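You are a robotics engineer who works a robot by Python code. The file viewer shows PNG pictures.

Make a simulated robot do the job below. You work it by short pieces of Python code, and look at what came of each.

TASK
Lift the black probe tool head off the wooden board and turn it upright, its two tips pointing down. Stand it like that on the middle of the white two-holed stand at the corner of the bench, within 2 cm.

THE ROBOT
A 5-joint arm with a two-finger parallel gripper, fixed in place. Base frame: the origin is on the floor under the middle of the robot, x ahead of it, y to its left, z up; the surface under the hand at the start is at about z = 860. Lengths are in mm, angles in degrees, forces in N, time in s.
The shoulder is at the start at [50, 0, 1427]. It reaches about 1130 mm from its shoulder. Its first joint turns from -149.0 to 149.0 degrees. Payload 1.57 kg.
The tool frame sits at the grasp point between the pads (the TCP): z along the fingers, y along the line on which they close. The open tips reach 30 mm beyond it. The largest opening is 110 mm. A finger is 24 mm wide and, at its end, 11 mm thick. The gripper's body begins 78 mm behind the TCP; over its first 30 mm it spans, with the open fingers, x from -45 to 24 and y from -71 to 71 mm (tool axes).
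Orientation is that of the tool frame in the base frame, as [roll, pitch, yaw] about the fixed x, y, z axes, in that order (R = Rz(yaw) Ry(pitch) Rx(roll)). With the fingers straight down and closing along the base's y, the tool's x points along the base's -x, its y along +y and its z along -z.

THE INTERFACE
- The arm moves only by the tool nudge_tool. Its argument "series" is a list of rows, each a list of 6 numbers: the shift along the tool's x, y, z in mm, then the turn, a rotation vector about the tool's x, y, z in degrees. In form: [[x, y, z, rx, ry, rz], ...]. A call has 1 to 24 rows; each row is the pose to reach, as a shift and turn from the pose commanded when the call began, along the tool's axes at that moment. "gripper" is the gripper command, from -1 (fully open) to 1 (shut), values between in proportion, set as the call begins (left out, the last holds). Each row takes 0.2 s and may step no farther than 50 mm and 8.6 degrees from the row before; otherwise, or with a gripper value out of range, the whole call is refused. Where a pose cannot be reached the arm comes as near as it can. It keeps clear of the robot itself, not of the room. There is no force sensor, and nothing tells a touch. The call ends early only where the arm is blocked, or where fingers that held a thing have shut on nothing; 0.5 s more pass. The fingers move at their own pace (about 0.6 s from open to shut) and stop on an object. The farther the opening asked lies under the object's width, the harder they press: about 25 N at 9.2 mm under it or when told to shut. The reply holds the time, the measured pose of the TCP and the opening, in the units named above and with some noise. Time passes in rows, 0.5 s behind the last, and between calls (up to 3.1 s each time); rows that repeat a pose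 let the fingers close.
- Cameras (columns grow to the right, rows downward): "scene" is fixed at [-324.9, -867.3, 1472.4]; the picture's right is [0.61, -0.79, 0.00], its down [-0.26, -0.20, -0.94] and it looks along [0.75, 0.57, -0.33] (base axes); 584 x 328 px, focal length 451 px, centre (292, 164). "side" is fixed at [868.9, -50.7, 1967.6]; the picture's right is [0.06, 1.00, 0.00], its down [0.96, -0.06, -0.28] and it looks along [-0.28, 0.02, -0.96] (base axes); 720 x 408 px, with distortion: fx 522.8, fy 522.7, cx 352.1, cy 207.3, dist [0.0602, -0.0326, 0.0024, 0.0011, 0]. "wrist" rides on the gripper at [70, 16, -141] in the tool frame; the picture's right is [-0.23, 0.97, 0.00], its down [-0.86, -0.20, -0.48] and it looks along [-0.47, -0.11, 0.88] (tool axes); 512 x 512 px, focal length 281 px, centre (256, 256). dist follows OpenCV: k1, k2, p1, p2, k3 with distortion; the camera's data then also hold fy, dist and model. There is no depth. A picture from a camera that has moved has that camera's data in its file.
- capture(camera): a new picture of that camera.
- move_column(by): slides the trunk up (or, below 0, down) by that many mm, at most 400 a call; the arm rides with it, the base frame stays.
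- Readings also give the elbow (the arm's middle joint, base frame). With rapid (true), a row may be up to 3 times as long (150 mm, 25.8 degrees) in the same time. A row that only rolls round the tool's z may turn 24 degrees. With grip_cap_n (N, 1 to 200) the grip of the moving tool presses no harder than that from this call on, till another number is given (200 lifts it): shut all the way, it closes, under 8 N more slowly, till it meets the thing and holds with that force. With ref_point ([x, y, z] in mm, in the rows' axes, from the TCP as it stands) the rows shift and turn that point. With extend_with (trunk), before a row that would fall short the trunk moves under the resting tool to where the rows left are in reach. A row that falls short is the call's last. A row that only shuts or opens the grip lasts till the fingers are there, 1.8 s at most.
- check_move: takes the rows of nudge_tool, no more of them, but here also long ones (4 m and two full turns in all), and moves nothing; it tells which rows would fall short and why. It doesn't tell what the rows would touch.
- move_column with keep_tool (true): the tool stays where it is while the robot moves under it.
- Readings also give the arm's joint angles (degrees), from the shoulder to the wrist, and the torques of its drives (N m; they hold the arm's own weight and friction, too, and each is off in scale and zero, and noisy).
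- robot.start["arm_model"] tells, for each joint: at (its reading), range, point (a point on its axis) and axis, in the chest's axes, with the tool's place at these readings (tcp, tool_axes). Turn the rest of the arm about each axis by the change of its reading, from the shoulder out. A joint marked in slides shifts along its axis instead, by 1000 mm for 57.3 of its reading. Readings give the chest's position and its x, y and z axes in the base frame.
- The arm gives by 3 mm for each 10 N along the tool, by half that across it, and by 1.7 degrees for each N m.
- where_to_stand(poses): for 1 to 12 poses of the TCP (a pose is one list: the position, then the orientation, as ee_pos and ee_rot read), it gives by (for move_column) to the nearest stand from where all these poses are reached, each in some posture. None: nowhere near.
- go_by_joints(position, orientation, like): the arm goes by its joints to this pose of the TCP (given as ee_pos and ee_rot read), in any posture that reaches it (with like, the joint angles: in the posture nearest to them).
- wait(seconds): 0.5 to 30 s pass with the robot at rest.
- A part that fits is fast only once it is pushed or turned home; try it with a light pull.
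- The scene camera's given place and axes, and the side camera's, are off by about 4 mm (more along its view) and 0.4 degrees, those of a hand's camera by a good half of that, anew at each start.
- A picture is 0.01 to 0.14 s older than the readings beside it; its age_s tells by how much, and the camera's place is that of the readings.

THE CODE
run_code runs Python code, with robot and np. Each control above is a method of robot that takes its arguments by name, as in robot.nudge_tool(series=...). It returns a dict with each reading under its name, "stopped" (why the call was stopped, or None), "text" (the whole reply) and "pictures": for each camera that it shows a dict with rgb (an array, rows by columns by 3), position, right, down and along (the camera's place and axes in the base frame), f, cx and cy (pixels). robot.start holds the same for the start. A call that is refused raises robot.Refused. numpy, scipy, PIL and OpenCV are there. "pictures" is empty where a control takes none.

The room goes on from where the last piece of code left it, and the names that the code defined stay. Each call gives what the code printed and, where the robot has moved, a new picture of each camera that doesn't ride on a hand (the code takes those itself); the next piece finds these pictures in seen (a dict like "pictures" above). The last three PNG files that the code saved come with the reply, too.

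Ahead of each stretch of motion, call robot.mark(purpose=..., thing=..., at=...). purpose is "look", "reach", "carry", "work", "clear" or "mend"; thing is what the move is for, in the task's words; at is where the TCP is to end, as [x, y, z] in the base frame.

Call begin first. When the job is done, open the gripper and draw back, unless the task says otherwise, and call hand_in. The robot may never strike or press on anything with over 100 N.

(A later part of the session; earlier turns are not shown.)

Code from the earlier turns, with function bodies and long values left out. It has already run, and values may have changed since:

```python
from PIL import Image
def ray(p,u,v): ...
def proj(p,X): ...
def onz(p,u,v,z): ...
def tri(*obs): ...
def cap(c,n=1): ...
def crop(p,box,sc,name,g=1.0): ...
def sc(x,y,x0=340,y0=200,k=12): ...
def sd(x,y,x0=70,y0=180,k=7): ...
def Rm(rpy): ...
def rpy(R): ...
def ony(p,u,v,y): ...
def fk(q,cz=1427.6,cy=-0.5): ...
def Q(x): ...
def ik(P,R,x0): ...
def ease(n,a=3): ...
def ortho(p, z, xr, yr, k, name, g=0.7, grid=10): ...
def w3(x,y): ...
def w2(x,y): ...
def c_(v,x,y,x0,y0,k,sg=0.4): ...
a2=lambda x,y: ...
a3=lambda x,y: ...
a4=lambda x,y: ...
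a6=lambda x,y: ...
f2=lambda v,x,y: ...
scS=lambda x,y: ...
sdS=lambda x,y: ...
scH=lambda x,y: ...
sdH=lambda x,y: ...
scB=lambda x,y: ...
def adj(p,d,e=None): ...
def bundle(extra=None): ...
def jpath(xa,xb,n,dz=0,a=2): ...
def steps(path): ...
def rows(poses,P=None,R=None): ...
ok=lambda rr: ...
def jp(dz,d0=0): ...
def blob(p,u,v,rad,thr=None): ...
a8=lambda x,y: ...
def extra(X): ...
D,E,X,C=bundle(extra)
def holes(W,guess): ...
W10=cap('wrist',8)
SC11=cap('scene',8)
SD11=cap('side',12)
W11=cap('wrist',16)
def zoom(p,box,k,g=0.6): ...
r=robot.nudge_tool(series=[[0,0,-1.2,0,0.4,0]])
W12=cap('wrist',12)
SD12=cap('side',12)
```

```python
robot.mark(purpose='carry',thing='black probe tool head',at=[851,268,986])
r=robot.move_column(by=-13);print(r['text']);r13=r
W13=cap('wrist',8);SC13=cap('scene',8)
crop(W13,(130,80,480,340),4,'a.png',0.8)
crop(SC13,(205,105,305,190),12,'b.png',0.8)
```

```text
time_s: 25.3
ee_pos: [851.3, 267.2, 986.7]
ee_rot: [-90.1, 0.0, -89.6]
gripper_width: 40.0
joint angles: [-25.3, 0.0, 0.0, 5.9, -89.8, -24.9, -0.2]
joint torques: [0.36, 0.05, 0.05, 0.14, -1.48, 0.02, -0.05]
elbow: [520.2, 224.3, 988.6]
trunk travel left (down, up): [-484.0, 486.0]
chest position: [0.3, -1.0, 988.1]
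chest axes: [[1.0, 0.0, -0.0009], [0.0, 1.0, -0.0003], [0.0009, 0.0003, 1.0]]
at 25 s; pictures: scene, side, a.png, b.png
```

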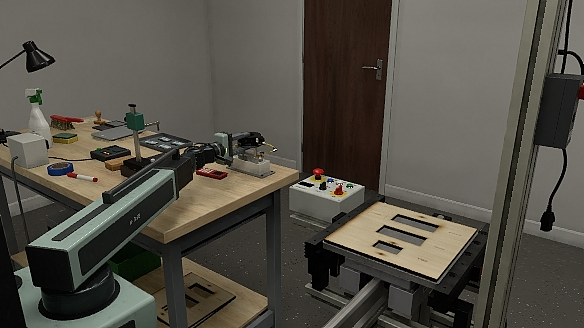

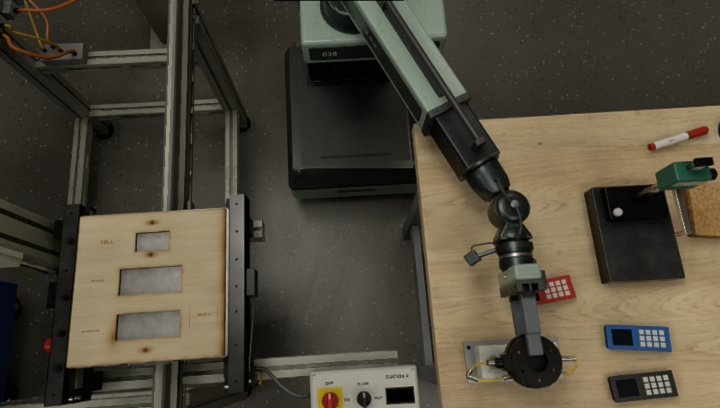

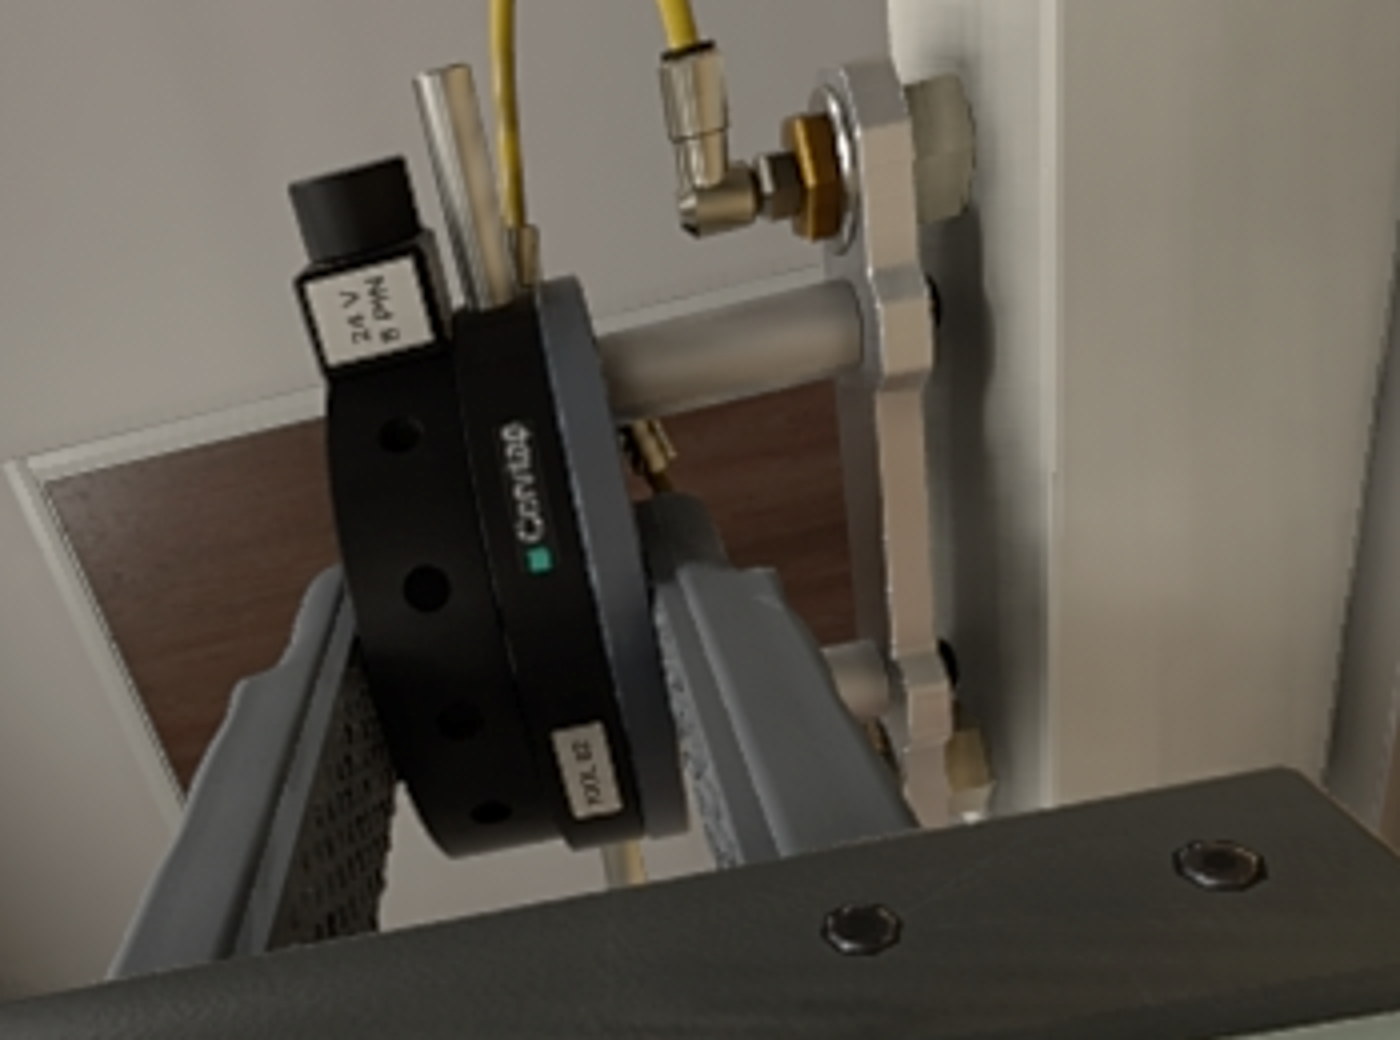

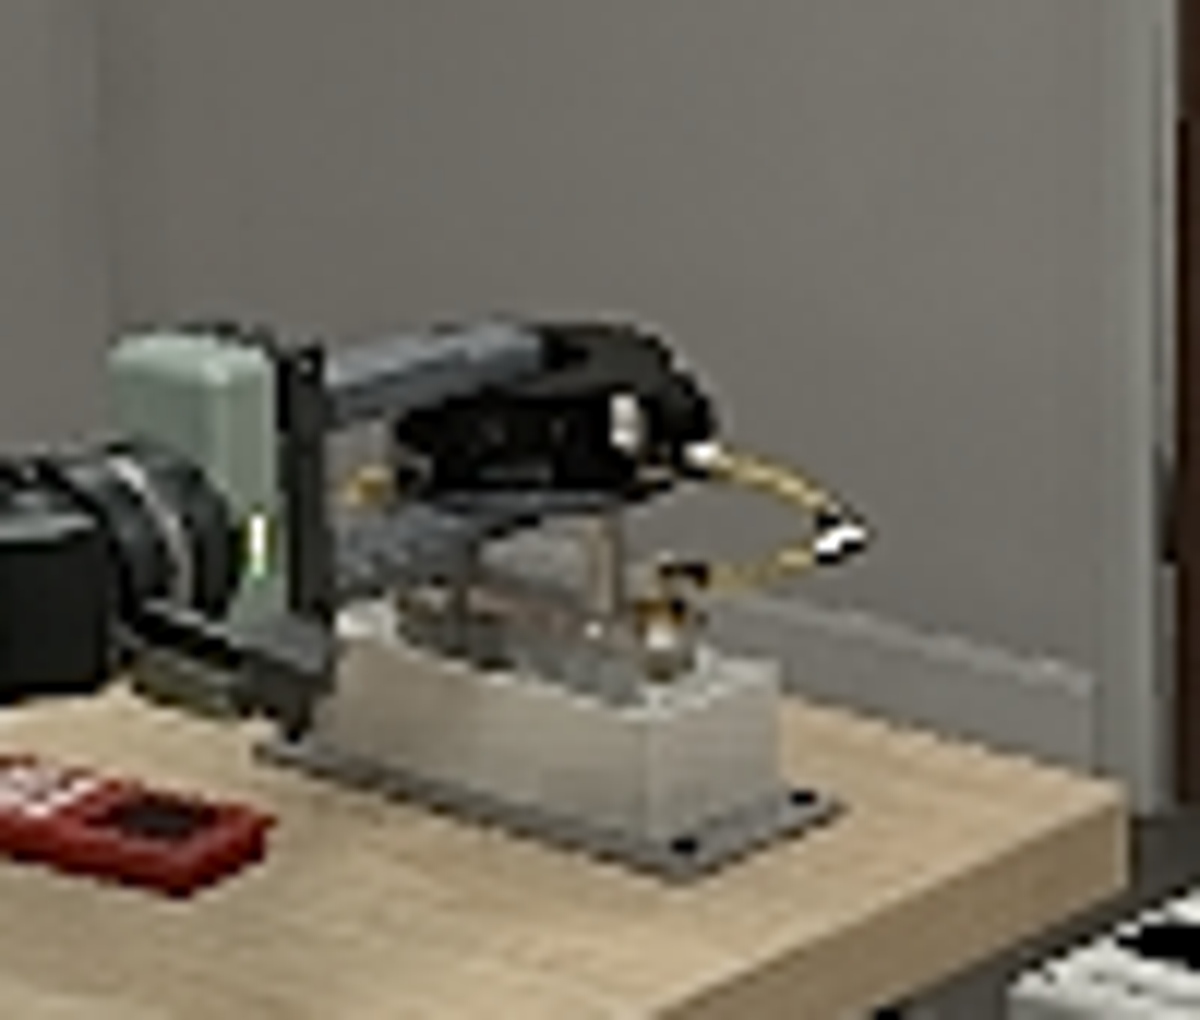

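```python
robot.mark(purpose='clear',thing='black probe tool head',at=[743,267,987])
r=robot.nudge_tool(series=[[0,0,0,0,0,0]],gripper=-0.09);print(r['text'])
W14=cap('wrist',8);SC14=cap('scene',8)
crop(W14,(130,80,480,340),4,'a.png',0.8)
crop(SC14,(205,105,305,190),12,'b.png',0.8)
back=[[0,0,-float(d),0,0,0] for d in(8,22,42,66,90,108)]
print(robot.check_move(series=back)['text'])
print(''.join('#' if ok([[0,float(dy*b[2]/-108),b[2],0,0,0] for b in back]) else '.' for dy in np.arange(-4,4.1,.5)))
```

```text
time_s: 26.3
ee_pos: [850.5, 267.4, 988.8]
ee_rot: [-89.9, 0.0, -89.5]
gripper_width: 59.9
joint angles: [-25.3, 0.0, 0.0, 5.9, -90.2, -24.9, 0.1]
joint torques: [0.43, 0.03, 0.06, 0.21, -0.66, 0.1, 0.04]
elbow: [520.2, 224.3, 988.6]
joints allow a turn about the tool's z of: [170.0, -170.0]
trunk travel left (down, up): [-484.0, 486.0]
chest position: [-0.3, 0.1, 988.2]
chest axes: [[1.0, 0.0, -0.0001], [0.0, 1.0, 0.0], [0.0001, 0.0, 1.0]]
every row is in reach
###############..
at 26 s; pictures: scene, side, a.png, b.png
```

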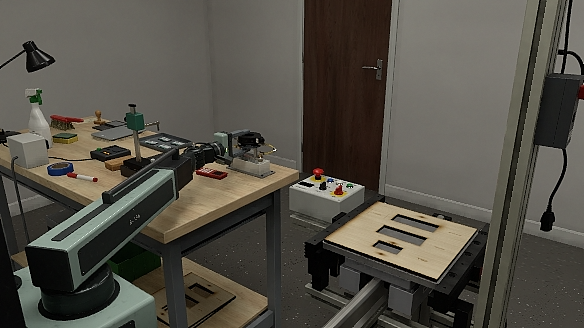

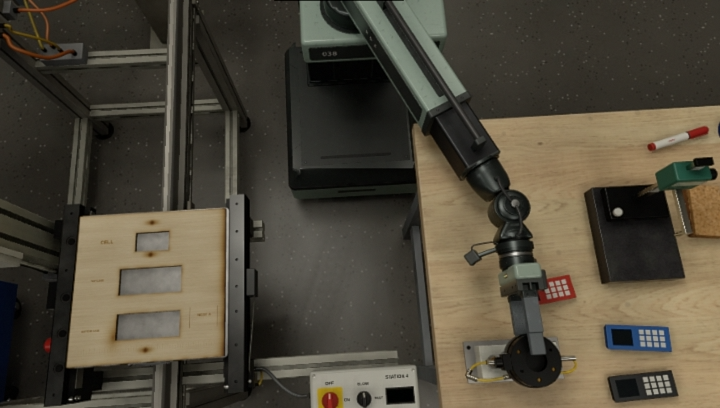

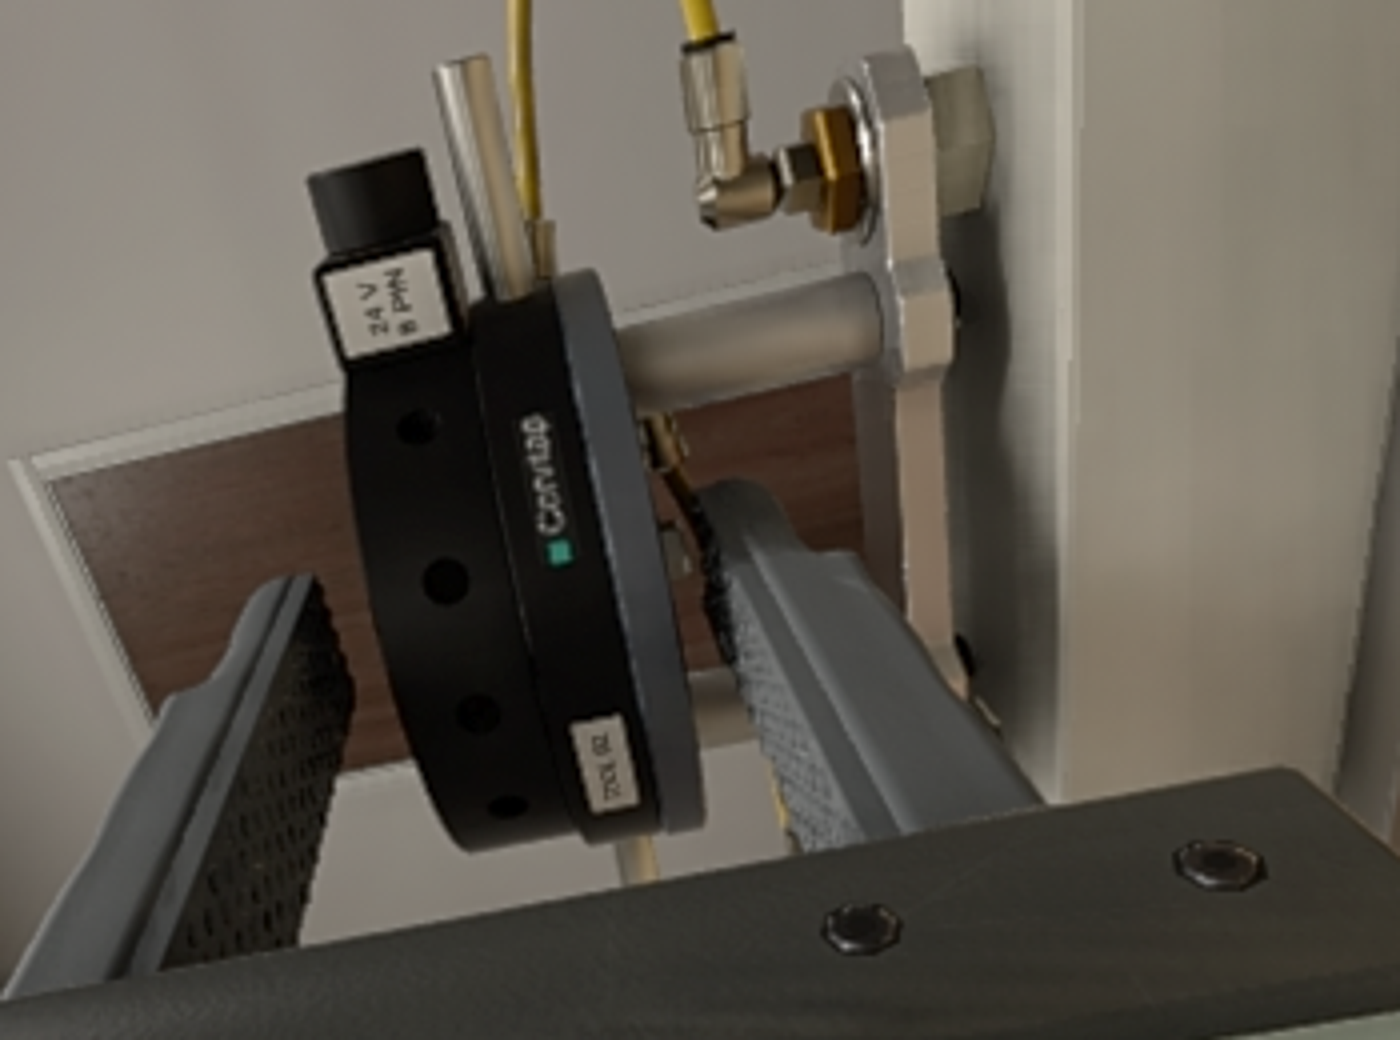

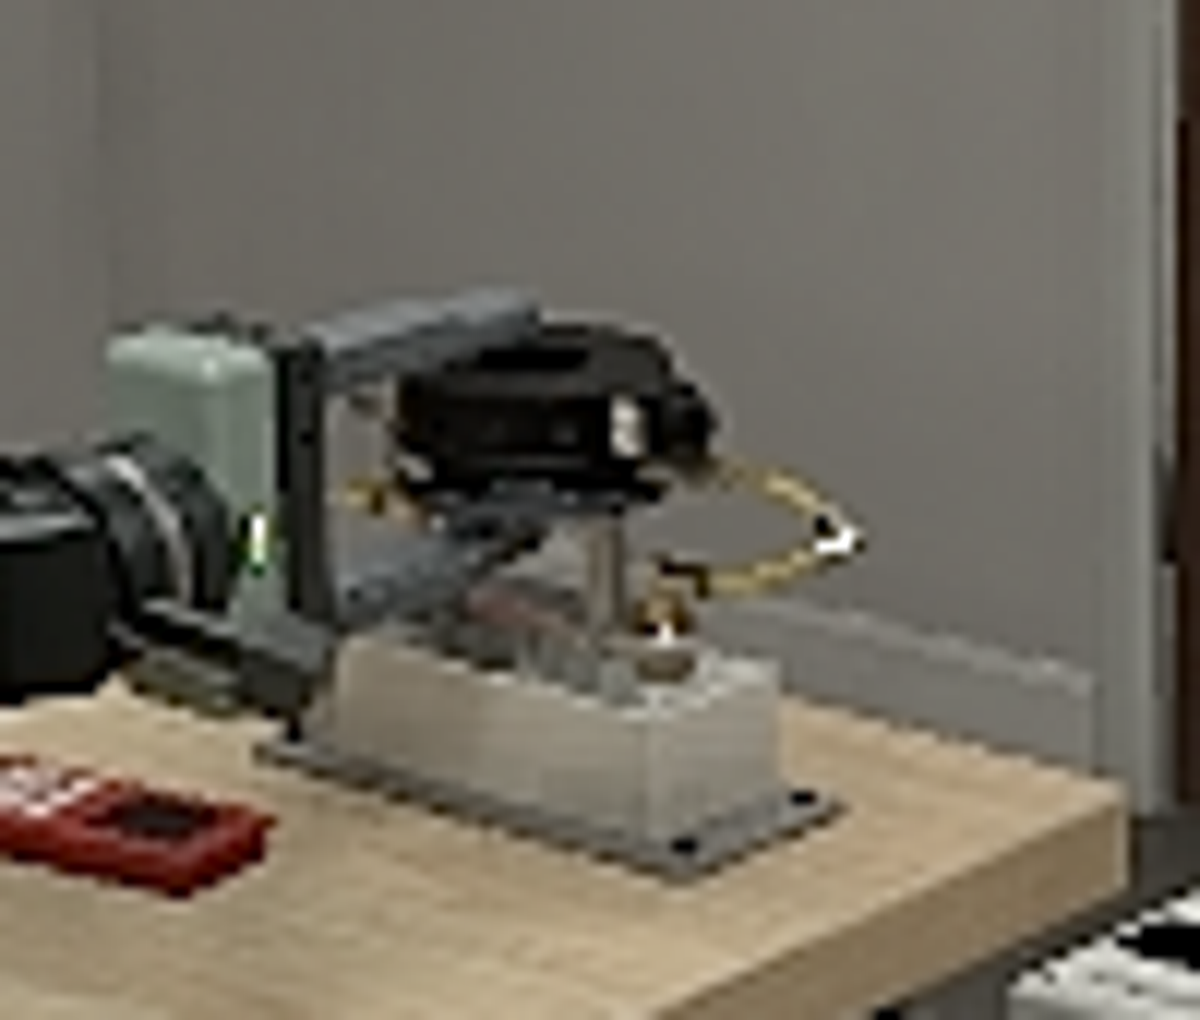

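```python
r=robot.nudge_tool(series=back);print(r['text'])
W15=cap('wrist',8);SC15=cap('scene',8);SD15=cap('side',8)
crop(W15,(0,0,512,400),2,'a.png',0.8)
crop(SC15,(205,105,305,190),12,'b.png',0.8)
crop(SD15,(460,320,590,400),11,'c.png',0.6)
mid=(X['hole1']+X['hole2'])/2
print('disc top centre if centred and upright:',(proj(C['SD'],mid+[0,0,96])-[460,320])*11,'px per mm',11*522.8/980)
```

```text
time_s: 28.3
ee_pos: [741.1, 267.2, 987.8]
ee_rot: [-89.7, 0.0, -89.6]
gripper_width: 59.9
joint angles: [-30.4, 0.0, 0.0, 0.3, -90.3, -30.0, 0.3]
joint torques: [0.22, 0.02, 0.07, 0.15, -0.67, 0.01, -0.01]
elbow: [416.1, 214.8, 988.9]
joints allow a turn about the tool's z of: [170.0, -170.0]
trunk travel left (down, up): [-484.0, 486.0]
chest position: [-0.4, 0.1, 988.1]
chest axes: [[1.0, 0.0, 0.0], [0.0, 1.0, 0.0], [0.0, 0.0, 1.0]]
disc top centre if centred and upright: [[847.91249782 446.41980327]] px per mm 5.868163265306122
at 28 s; pictures: scene, side, a.png, b.png, c.png
```

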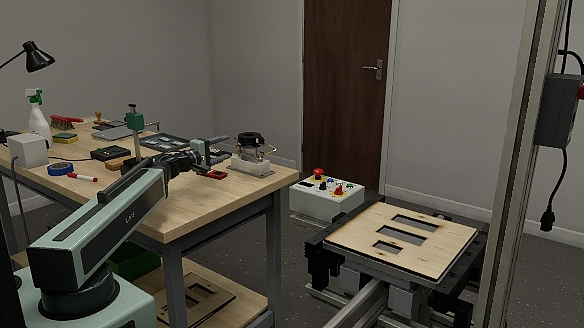

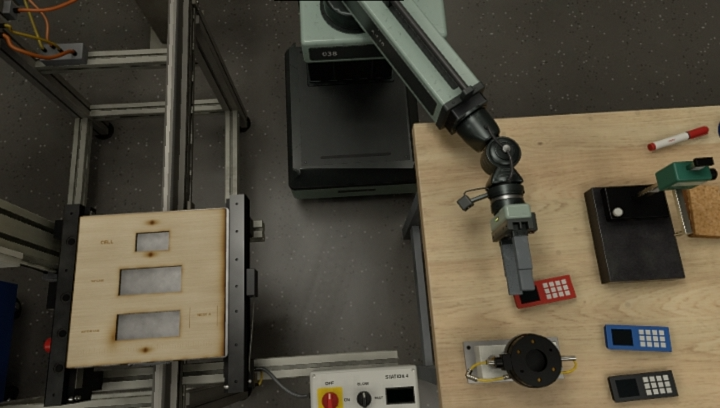

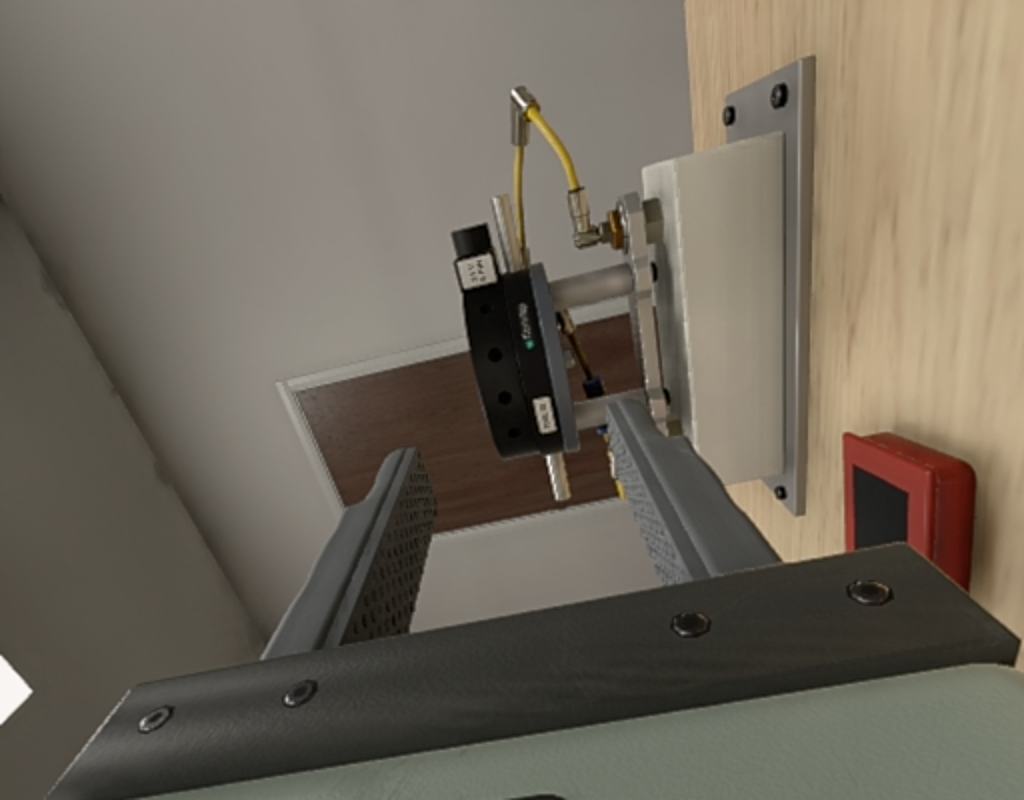

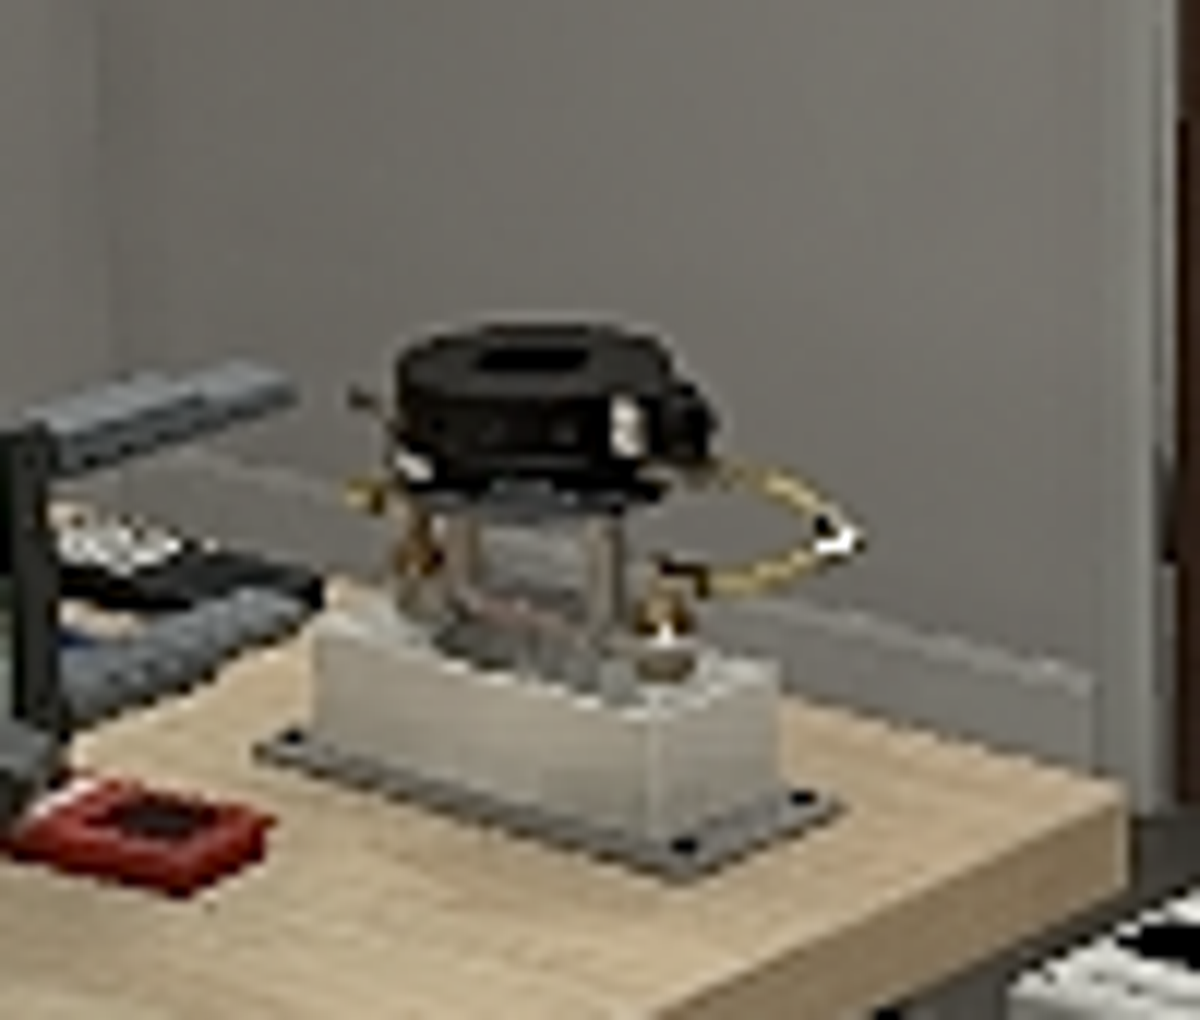

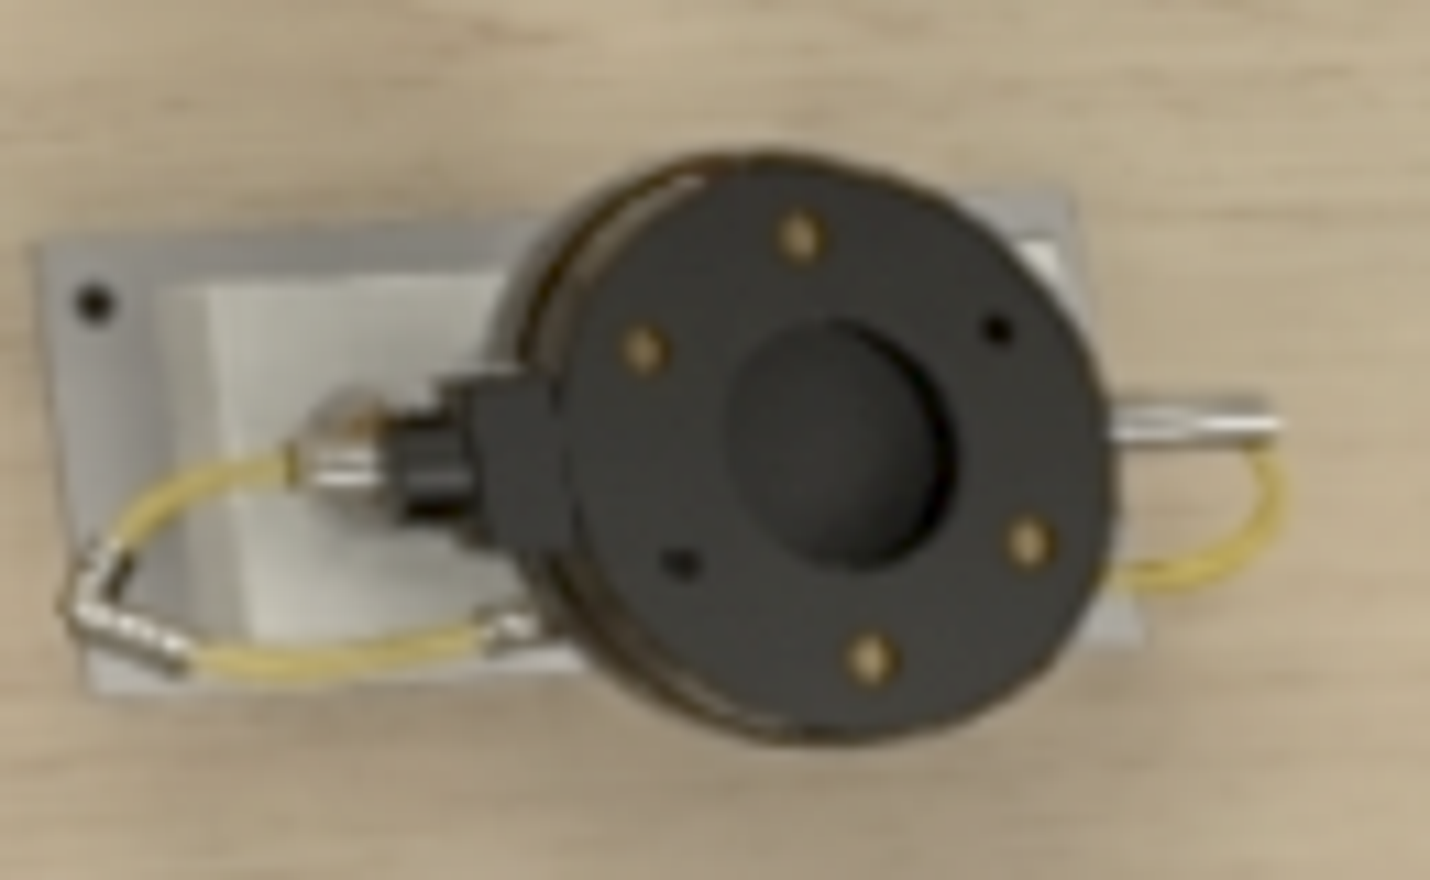

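Request:
hand_in()

```text
Handed in.
```

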